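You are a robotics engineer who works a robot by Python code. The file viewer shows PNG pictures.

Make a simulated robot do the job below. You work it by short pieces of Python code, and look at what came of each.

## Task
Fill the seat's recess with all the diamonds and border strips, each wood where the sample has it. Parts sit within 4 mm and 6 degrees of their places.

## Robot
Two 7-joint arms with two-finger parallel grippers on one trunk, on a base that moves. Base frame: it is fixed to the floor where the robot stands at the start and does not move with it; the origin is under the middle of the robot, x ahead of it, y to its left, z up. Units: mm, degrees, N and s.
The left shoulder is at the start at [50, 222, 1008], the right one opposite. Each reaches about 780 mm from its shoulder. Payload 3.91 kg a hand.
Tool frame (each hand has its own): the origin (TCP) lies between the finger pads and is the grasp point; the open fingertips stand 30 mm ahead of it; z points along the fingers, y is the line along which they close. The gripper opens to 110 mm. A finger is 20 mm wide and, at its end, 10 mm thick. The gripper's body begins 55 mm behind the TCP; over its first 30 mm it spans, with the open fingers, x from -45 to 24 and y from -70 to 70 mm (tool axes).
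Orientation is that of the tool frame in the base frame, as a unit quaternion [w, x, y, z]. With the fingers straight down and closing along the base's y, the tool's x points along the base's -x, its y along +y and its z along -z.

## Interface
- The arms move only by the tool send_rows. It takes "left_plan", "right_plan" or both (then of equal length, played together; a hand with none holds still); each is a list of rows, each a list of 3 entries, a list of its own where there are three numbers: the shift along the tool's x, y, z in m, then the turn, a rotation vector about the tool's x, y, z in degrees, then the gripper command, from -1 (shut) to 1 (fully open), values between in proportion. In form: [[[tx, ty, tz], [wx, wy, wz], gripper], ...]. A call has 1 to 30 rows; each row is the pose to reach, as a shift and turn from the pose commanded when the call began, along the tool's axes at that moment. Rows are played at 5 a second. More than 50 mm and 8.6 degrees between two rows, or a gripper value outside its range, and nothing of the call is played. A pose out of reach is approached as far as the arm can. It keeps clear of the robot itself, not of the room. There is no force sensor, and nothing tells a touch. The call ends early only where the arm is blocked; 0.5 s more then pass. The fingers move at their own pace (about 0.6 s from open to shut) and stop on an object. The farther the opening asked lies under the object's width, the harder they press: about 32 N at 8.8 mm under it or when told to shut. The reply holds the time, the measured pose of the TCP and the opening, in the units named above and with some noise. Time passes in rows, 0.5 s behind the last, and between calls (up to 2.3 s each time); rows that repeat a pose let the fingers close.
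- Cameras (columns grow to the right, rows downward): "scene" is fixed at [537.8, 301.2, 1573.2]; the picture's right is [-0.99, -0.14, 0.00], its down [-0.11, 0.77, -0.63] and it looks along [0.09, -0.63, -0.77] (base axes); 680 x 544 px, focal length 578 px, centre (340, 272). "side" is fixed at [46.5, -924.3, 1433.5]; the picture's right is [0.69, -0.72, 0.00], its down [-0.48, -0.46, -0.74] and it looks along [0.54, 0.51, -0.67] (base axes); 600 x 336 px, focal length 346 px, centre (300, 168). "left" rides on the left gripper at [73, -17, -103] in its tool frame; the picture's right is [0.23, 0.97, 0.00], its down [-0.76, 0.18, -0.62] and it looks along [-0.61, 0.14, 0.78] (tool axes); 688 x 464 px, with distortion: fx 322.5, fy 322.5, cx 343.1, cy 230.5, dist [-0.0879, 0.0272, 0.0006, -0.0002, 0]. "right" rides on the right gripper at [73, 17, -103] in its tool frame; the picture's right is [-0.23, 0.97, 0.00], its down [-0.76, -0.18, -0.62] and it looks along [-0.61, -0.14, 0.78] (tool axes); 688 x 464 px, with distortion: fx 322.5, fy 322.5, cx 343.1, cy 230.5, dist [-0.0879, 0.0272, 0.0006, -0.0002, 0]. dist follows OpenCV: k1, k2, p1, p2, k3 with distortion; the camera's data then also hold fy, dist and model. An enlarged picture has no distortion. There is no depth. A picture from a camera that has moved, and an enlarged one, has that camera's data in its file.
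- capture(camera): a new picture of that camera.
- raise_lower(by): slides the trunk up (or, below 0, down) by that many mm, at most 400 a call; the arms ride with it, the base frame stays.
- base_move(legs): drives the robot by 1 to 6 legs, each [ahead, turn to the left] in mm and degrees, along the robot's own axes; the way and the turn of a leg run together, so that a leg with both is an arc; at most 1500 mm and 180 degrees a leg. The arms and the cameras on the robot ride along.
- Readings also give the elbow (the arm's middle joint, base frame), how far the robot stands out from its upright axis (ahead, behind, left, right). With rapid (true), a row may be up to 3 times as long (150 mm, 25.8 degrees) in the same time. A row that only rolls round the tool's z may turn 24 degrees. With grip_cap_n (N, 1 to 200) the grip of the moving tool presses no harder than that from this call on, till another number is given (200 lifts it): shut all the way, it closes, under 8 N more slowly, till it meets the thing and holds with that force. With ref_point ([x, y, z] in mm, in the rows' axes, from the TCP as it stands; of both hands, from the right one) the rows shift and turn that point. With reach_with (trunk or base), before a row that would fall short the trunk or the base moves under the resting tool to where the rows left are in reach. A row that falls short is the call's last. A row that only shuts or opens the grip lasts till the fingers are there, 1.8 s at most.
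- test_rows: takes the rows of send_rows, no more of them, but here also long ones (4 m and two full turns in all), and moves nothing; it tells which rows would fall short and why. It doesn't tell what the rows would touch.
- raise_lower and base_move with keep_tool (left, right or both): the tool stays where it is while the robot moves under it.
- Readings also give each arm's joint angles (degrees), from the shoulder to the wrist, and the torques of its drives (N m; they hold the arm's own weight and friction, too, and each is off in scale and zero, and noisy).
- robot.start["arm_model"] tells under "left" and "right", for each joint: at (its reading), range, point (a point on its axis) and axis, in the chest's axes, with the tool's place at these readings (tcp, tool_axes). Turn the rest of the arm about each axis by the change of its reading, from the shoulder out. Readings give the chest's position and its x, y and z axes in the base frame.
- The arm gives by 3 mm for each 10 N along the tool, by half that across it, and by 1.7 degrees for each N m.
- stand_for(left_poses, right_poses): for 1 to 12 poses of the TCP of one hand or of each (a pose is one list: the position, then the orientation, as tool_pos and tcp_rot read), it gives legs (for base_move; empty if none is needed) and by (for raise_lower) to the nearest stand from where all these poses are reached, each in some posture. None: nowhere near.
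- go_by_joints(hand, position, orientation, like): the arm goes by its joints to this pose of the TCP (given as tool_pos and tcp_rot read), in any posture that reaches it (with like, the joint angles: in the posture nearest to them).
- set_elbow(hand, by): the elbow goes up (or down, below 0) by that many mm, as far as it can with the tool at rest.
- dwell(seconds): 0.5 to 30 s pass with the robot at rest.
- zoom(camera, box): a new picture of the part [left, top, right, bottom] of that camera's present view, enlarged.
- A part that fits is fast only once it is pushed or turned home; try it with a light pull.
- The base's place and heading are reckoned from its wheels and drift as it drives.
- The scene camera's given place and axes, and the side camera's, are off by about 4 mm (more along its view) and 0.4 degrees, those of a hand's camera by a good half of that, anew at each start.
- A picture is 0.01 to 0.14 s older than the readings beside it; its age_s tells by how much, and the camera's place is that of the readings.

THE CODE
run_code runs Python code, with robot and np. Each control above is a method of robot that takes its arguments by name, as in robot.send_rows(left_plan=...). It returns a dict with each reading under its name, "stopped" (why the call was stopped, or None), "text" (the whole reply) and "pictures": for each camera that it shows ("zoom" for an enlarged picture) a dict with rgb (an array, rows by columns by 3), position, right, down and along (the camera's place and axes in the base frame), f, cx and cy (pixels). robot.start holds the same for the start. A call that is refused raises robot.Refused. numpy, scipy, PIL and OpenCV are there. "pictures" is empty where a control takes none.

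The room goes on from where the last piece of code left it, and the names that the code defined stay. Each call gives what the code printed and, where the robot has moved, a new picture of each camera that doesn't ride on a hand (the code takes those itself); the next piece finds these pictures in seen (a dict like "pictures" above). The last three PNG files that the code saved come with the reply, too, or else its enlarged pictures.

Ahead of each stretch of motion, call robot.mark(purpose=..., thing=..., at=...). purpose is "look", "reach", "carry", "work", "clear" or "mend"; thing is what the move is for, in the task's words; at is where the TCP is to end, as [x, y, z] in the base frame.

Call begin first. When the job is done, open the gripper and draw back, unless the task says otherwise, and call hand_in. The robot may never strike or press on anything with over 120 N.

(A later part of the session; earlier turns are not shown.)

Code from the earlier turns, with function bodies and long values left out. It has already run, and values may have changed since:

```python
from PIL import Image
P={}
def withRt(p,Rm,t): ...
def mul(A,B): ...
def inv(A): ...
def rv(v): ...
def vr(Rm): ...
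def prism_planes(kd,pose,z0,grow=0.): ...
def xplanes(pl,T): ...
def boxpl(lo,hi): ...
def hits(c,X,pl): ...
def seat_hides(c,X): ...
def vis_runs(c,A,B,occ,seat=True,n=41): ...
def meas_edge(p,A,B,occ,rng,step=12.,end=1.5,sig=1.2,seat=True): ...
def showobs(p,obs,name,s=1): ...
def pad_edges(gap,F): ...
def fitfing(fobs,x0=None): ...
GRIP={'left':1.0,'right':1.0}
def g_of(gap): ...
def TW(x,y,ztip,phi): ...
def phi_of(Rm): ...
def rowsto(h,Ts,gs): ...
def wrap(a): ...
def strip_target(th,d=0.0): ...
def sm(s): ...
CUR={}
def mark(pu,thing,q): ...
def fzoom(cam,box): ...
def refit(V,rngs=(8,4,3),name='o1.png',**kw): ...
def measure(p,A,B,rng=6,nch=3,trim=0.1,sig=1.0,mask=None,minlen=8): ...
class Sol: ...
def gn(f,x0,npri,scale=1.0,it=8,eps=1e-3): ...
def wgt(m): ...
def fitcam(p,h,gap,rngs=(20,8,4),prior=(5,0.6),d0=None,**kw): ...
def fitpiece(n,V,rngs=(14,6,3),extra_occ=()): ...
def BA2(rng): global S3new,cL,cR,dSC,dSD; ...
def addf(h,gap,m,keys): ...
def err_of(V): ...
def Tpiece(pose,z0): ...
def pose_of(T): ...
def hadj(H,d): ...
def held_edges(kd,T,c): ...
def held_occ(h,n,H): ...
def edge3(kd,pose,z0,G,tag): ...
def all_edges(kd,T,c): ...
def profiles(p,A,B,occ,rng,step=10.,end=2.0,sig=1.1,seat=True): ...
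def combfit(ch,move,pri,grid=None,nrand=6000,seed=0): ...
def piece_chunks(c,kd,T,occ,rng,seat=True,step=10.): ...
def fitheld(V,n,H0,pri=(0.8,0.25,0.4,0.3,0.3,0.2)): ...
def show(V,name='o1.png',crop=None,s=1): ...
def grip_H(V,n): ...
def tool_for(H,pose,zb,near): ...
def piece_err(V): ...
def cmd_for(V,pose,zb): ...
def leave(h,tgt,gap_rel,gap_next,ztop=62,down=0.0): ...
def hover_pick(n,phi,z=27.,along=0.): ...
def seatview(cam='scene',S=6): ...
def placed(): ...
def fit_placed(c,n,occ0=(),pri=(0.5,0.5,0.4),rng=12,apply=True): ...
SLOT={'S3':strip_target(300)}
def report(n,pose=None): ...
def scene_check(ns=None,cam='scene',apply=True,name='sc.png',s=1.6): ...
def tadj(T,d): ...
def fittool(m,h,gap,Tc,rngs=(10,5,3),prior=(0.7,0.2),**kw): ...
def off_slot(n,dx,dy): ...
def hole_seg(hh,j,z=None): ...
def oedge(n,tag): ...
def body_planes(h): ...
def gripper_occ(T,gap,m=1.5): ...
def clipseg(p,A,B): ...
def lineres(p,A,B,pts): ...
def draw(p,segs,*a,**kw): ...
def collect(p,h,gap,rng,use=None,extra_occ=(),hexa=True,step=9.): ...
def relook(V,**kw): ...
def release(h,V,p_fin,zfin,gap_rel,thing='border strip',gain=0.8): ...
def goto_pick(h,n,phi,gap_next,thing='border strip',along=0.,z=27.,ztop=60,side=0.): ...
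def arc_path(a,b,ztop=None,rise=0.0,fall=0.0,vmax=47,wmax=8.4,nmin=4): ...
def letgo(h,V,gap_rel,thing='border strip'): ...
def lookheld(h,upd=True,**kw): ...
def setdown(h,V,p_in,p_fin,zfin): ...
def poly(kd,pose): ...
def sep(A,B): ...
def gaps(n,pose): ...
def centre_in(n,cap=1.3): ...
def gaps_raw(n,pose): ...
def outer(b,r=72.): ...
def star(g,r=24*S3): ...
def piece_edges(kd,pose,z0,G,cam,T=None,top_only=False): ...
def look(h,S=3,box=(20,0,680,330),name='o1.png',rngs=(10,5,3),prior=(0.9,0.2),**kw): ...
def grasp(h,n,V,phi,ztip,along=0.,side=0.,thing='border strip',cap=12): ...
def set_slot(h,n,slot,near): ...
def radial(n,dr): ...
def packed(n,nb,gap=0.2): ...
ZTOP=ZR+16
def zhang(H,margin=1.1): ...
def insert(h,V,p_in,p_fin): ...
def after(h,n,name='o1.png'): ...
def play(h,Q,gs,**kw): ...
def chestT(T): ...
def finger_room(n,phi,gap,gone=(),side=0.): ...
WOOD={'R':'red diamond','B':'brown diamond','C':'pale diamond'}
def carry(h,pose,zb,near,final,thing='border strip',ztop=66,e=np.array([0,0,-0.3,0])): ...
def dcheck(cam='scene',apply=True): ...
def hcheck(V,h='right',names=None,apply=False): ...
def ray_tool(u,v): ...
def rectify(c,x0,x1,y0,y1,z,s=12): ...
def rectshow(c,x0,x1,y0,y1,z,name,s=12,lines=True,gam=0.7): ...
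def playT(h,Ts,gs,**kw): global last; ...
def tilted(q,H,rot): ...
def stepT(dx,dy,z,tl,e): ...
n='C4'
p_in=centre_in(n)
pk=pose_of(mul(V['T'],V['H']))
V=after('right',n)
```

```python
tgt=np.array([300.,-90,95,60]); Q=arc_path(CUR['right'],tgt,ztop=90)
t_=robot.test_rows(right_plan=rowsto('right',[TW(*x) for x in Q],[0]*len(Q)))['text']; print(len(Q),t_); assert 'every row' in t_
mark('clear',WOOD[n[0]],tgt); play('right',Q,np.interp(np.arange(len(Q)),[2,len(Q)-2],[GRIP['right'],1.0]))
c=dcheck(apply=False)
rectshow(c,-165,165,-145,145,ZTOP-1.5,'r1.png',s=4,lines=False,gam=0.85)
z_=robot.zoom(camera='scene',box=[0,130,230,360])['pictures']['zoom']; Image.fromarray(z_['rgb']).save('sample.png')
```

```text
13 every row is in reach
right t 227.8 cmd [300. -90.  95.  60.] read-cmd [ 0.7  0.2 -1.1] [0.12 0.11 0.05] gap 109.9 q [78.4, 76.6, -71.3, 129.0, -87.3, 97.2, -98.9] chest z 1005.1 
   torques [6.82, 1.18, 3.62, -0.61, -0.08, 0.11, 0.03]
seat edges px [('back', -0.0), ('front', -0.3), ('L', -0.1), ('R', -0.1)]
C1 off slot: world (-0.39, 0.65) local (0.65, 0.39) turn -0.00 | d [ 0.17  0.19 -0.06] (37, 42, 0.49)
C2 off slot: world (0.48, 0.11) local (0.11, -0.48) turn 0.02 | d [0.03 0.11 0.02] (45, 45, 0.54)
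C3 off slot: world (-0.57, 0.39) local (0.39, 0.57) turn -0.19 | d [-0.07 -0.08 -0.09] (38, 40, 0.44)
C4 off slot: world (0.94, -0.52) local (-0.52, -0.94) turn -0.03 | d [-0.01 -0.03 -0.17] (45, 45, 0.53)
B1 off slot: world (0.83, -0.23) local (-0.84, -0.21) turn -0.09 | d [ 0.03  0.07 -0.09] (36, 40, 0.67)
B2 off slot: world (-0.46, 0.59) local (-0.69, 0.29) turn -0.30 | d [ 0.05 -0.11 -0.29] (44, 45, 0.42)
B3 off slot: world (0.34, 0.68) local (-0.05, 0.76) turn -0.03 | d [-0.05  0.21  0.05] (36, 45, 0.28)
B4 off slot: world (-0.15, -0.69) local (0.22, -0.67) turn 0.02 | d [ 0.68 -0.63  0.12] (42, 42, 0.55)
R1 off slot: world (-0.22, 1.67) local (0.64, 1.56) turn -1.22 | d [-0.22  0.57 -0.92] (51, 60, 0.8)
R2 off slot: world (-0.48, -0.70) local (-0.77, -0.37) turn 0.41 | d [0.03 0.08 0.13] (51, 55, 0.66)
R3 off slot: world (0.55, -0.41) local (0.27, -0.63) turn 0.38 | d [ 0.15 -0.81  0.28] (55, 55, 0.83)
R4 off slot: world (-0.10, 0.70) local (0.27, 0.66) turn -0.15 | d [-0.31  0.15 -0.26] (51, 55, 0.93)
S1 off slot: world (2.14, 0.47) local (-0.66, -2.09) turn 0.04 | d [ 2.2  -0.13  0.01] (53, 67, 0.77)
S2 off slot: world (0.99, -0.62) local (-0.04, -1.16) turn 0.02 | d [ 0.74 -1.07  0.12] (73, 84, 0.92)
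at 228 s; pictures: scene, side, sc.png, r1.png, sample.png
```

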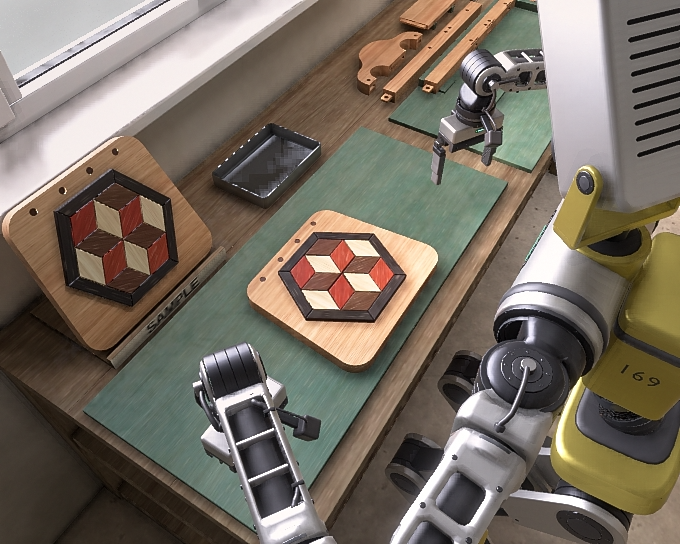

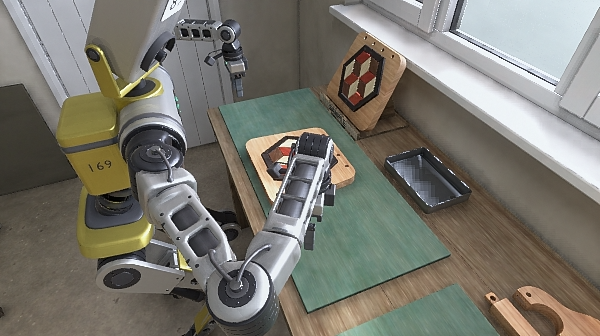

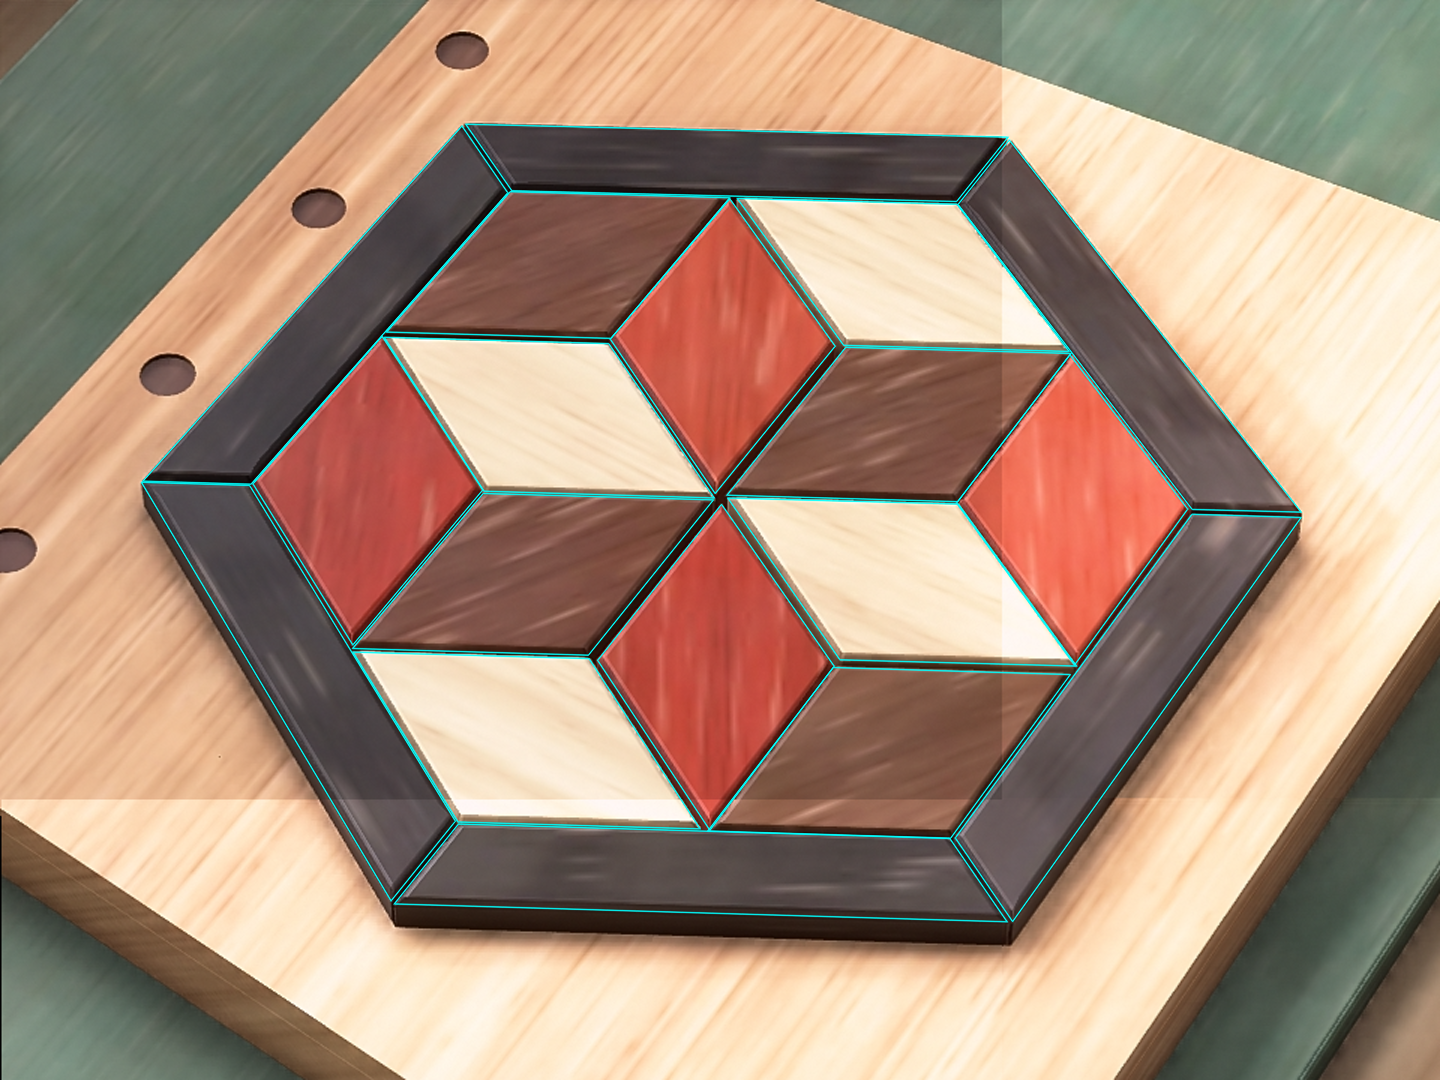

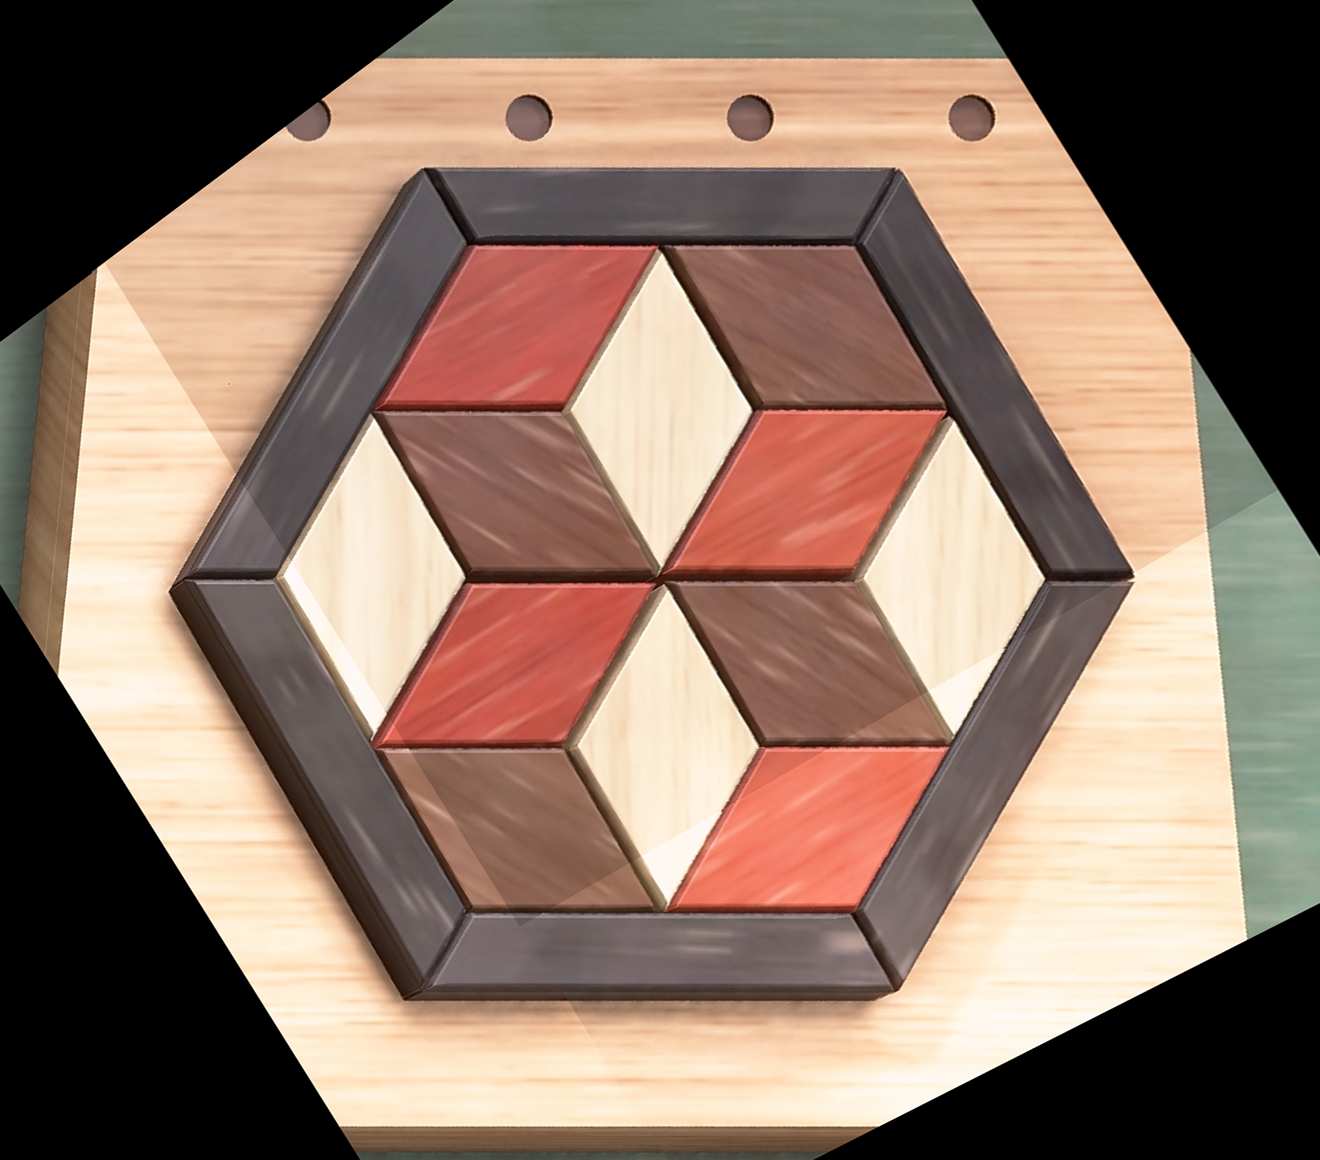

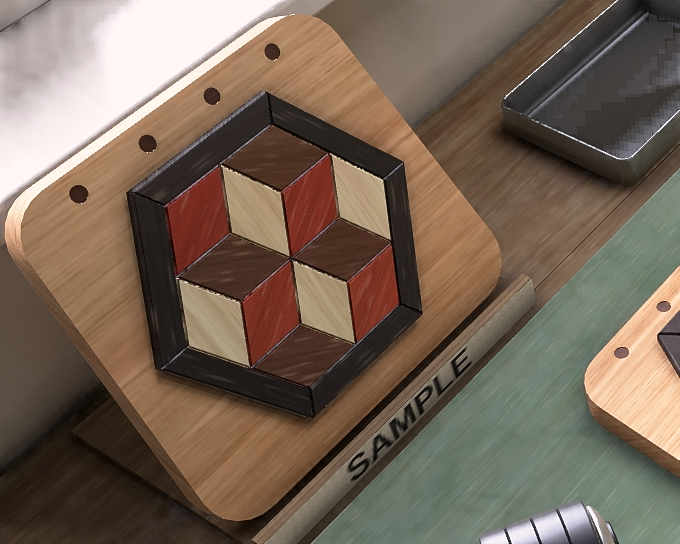

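Request:
hand_in()

```text
Handed in.
```

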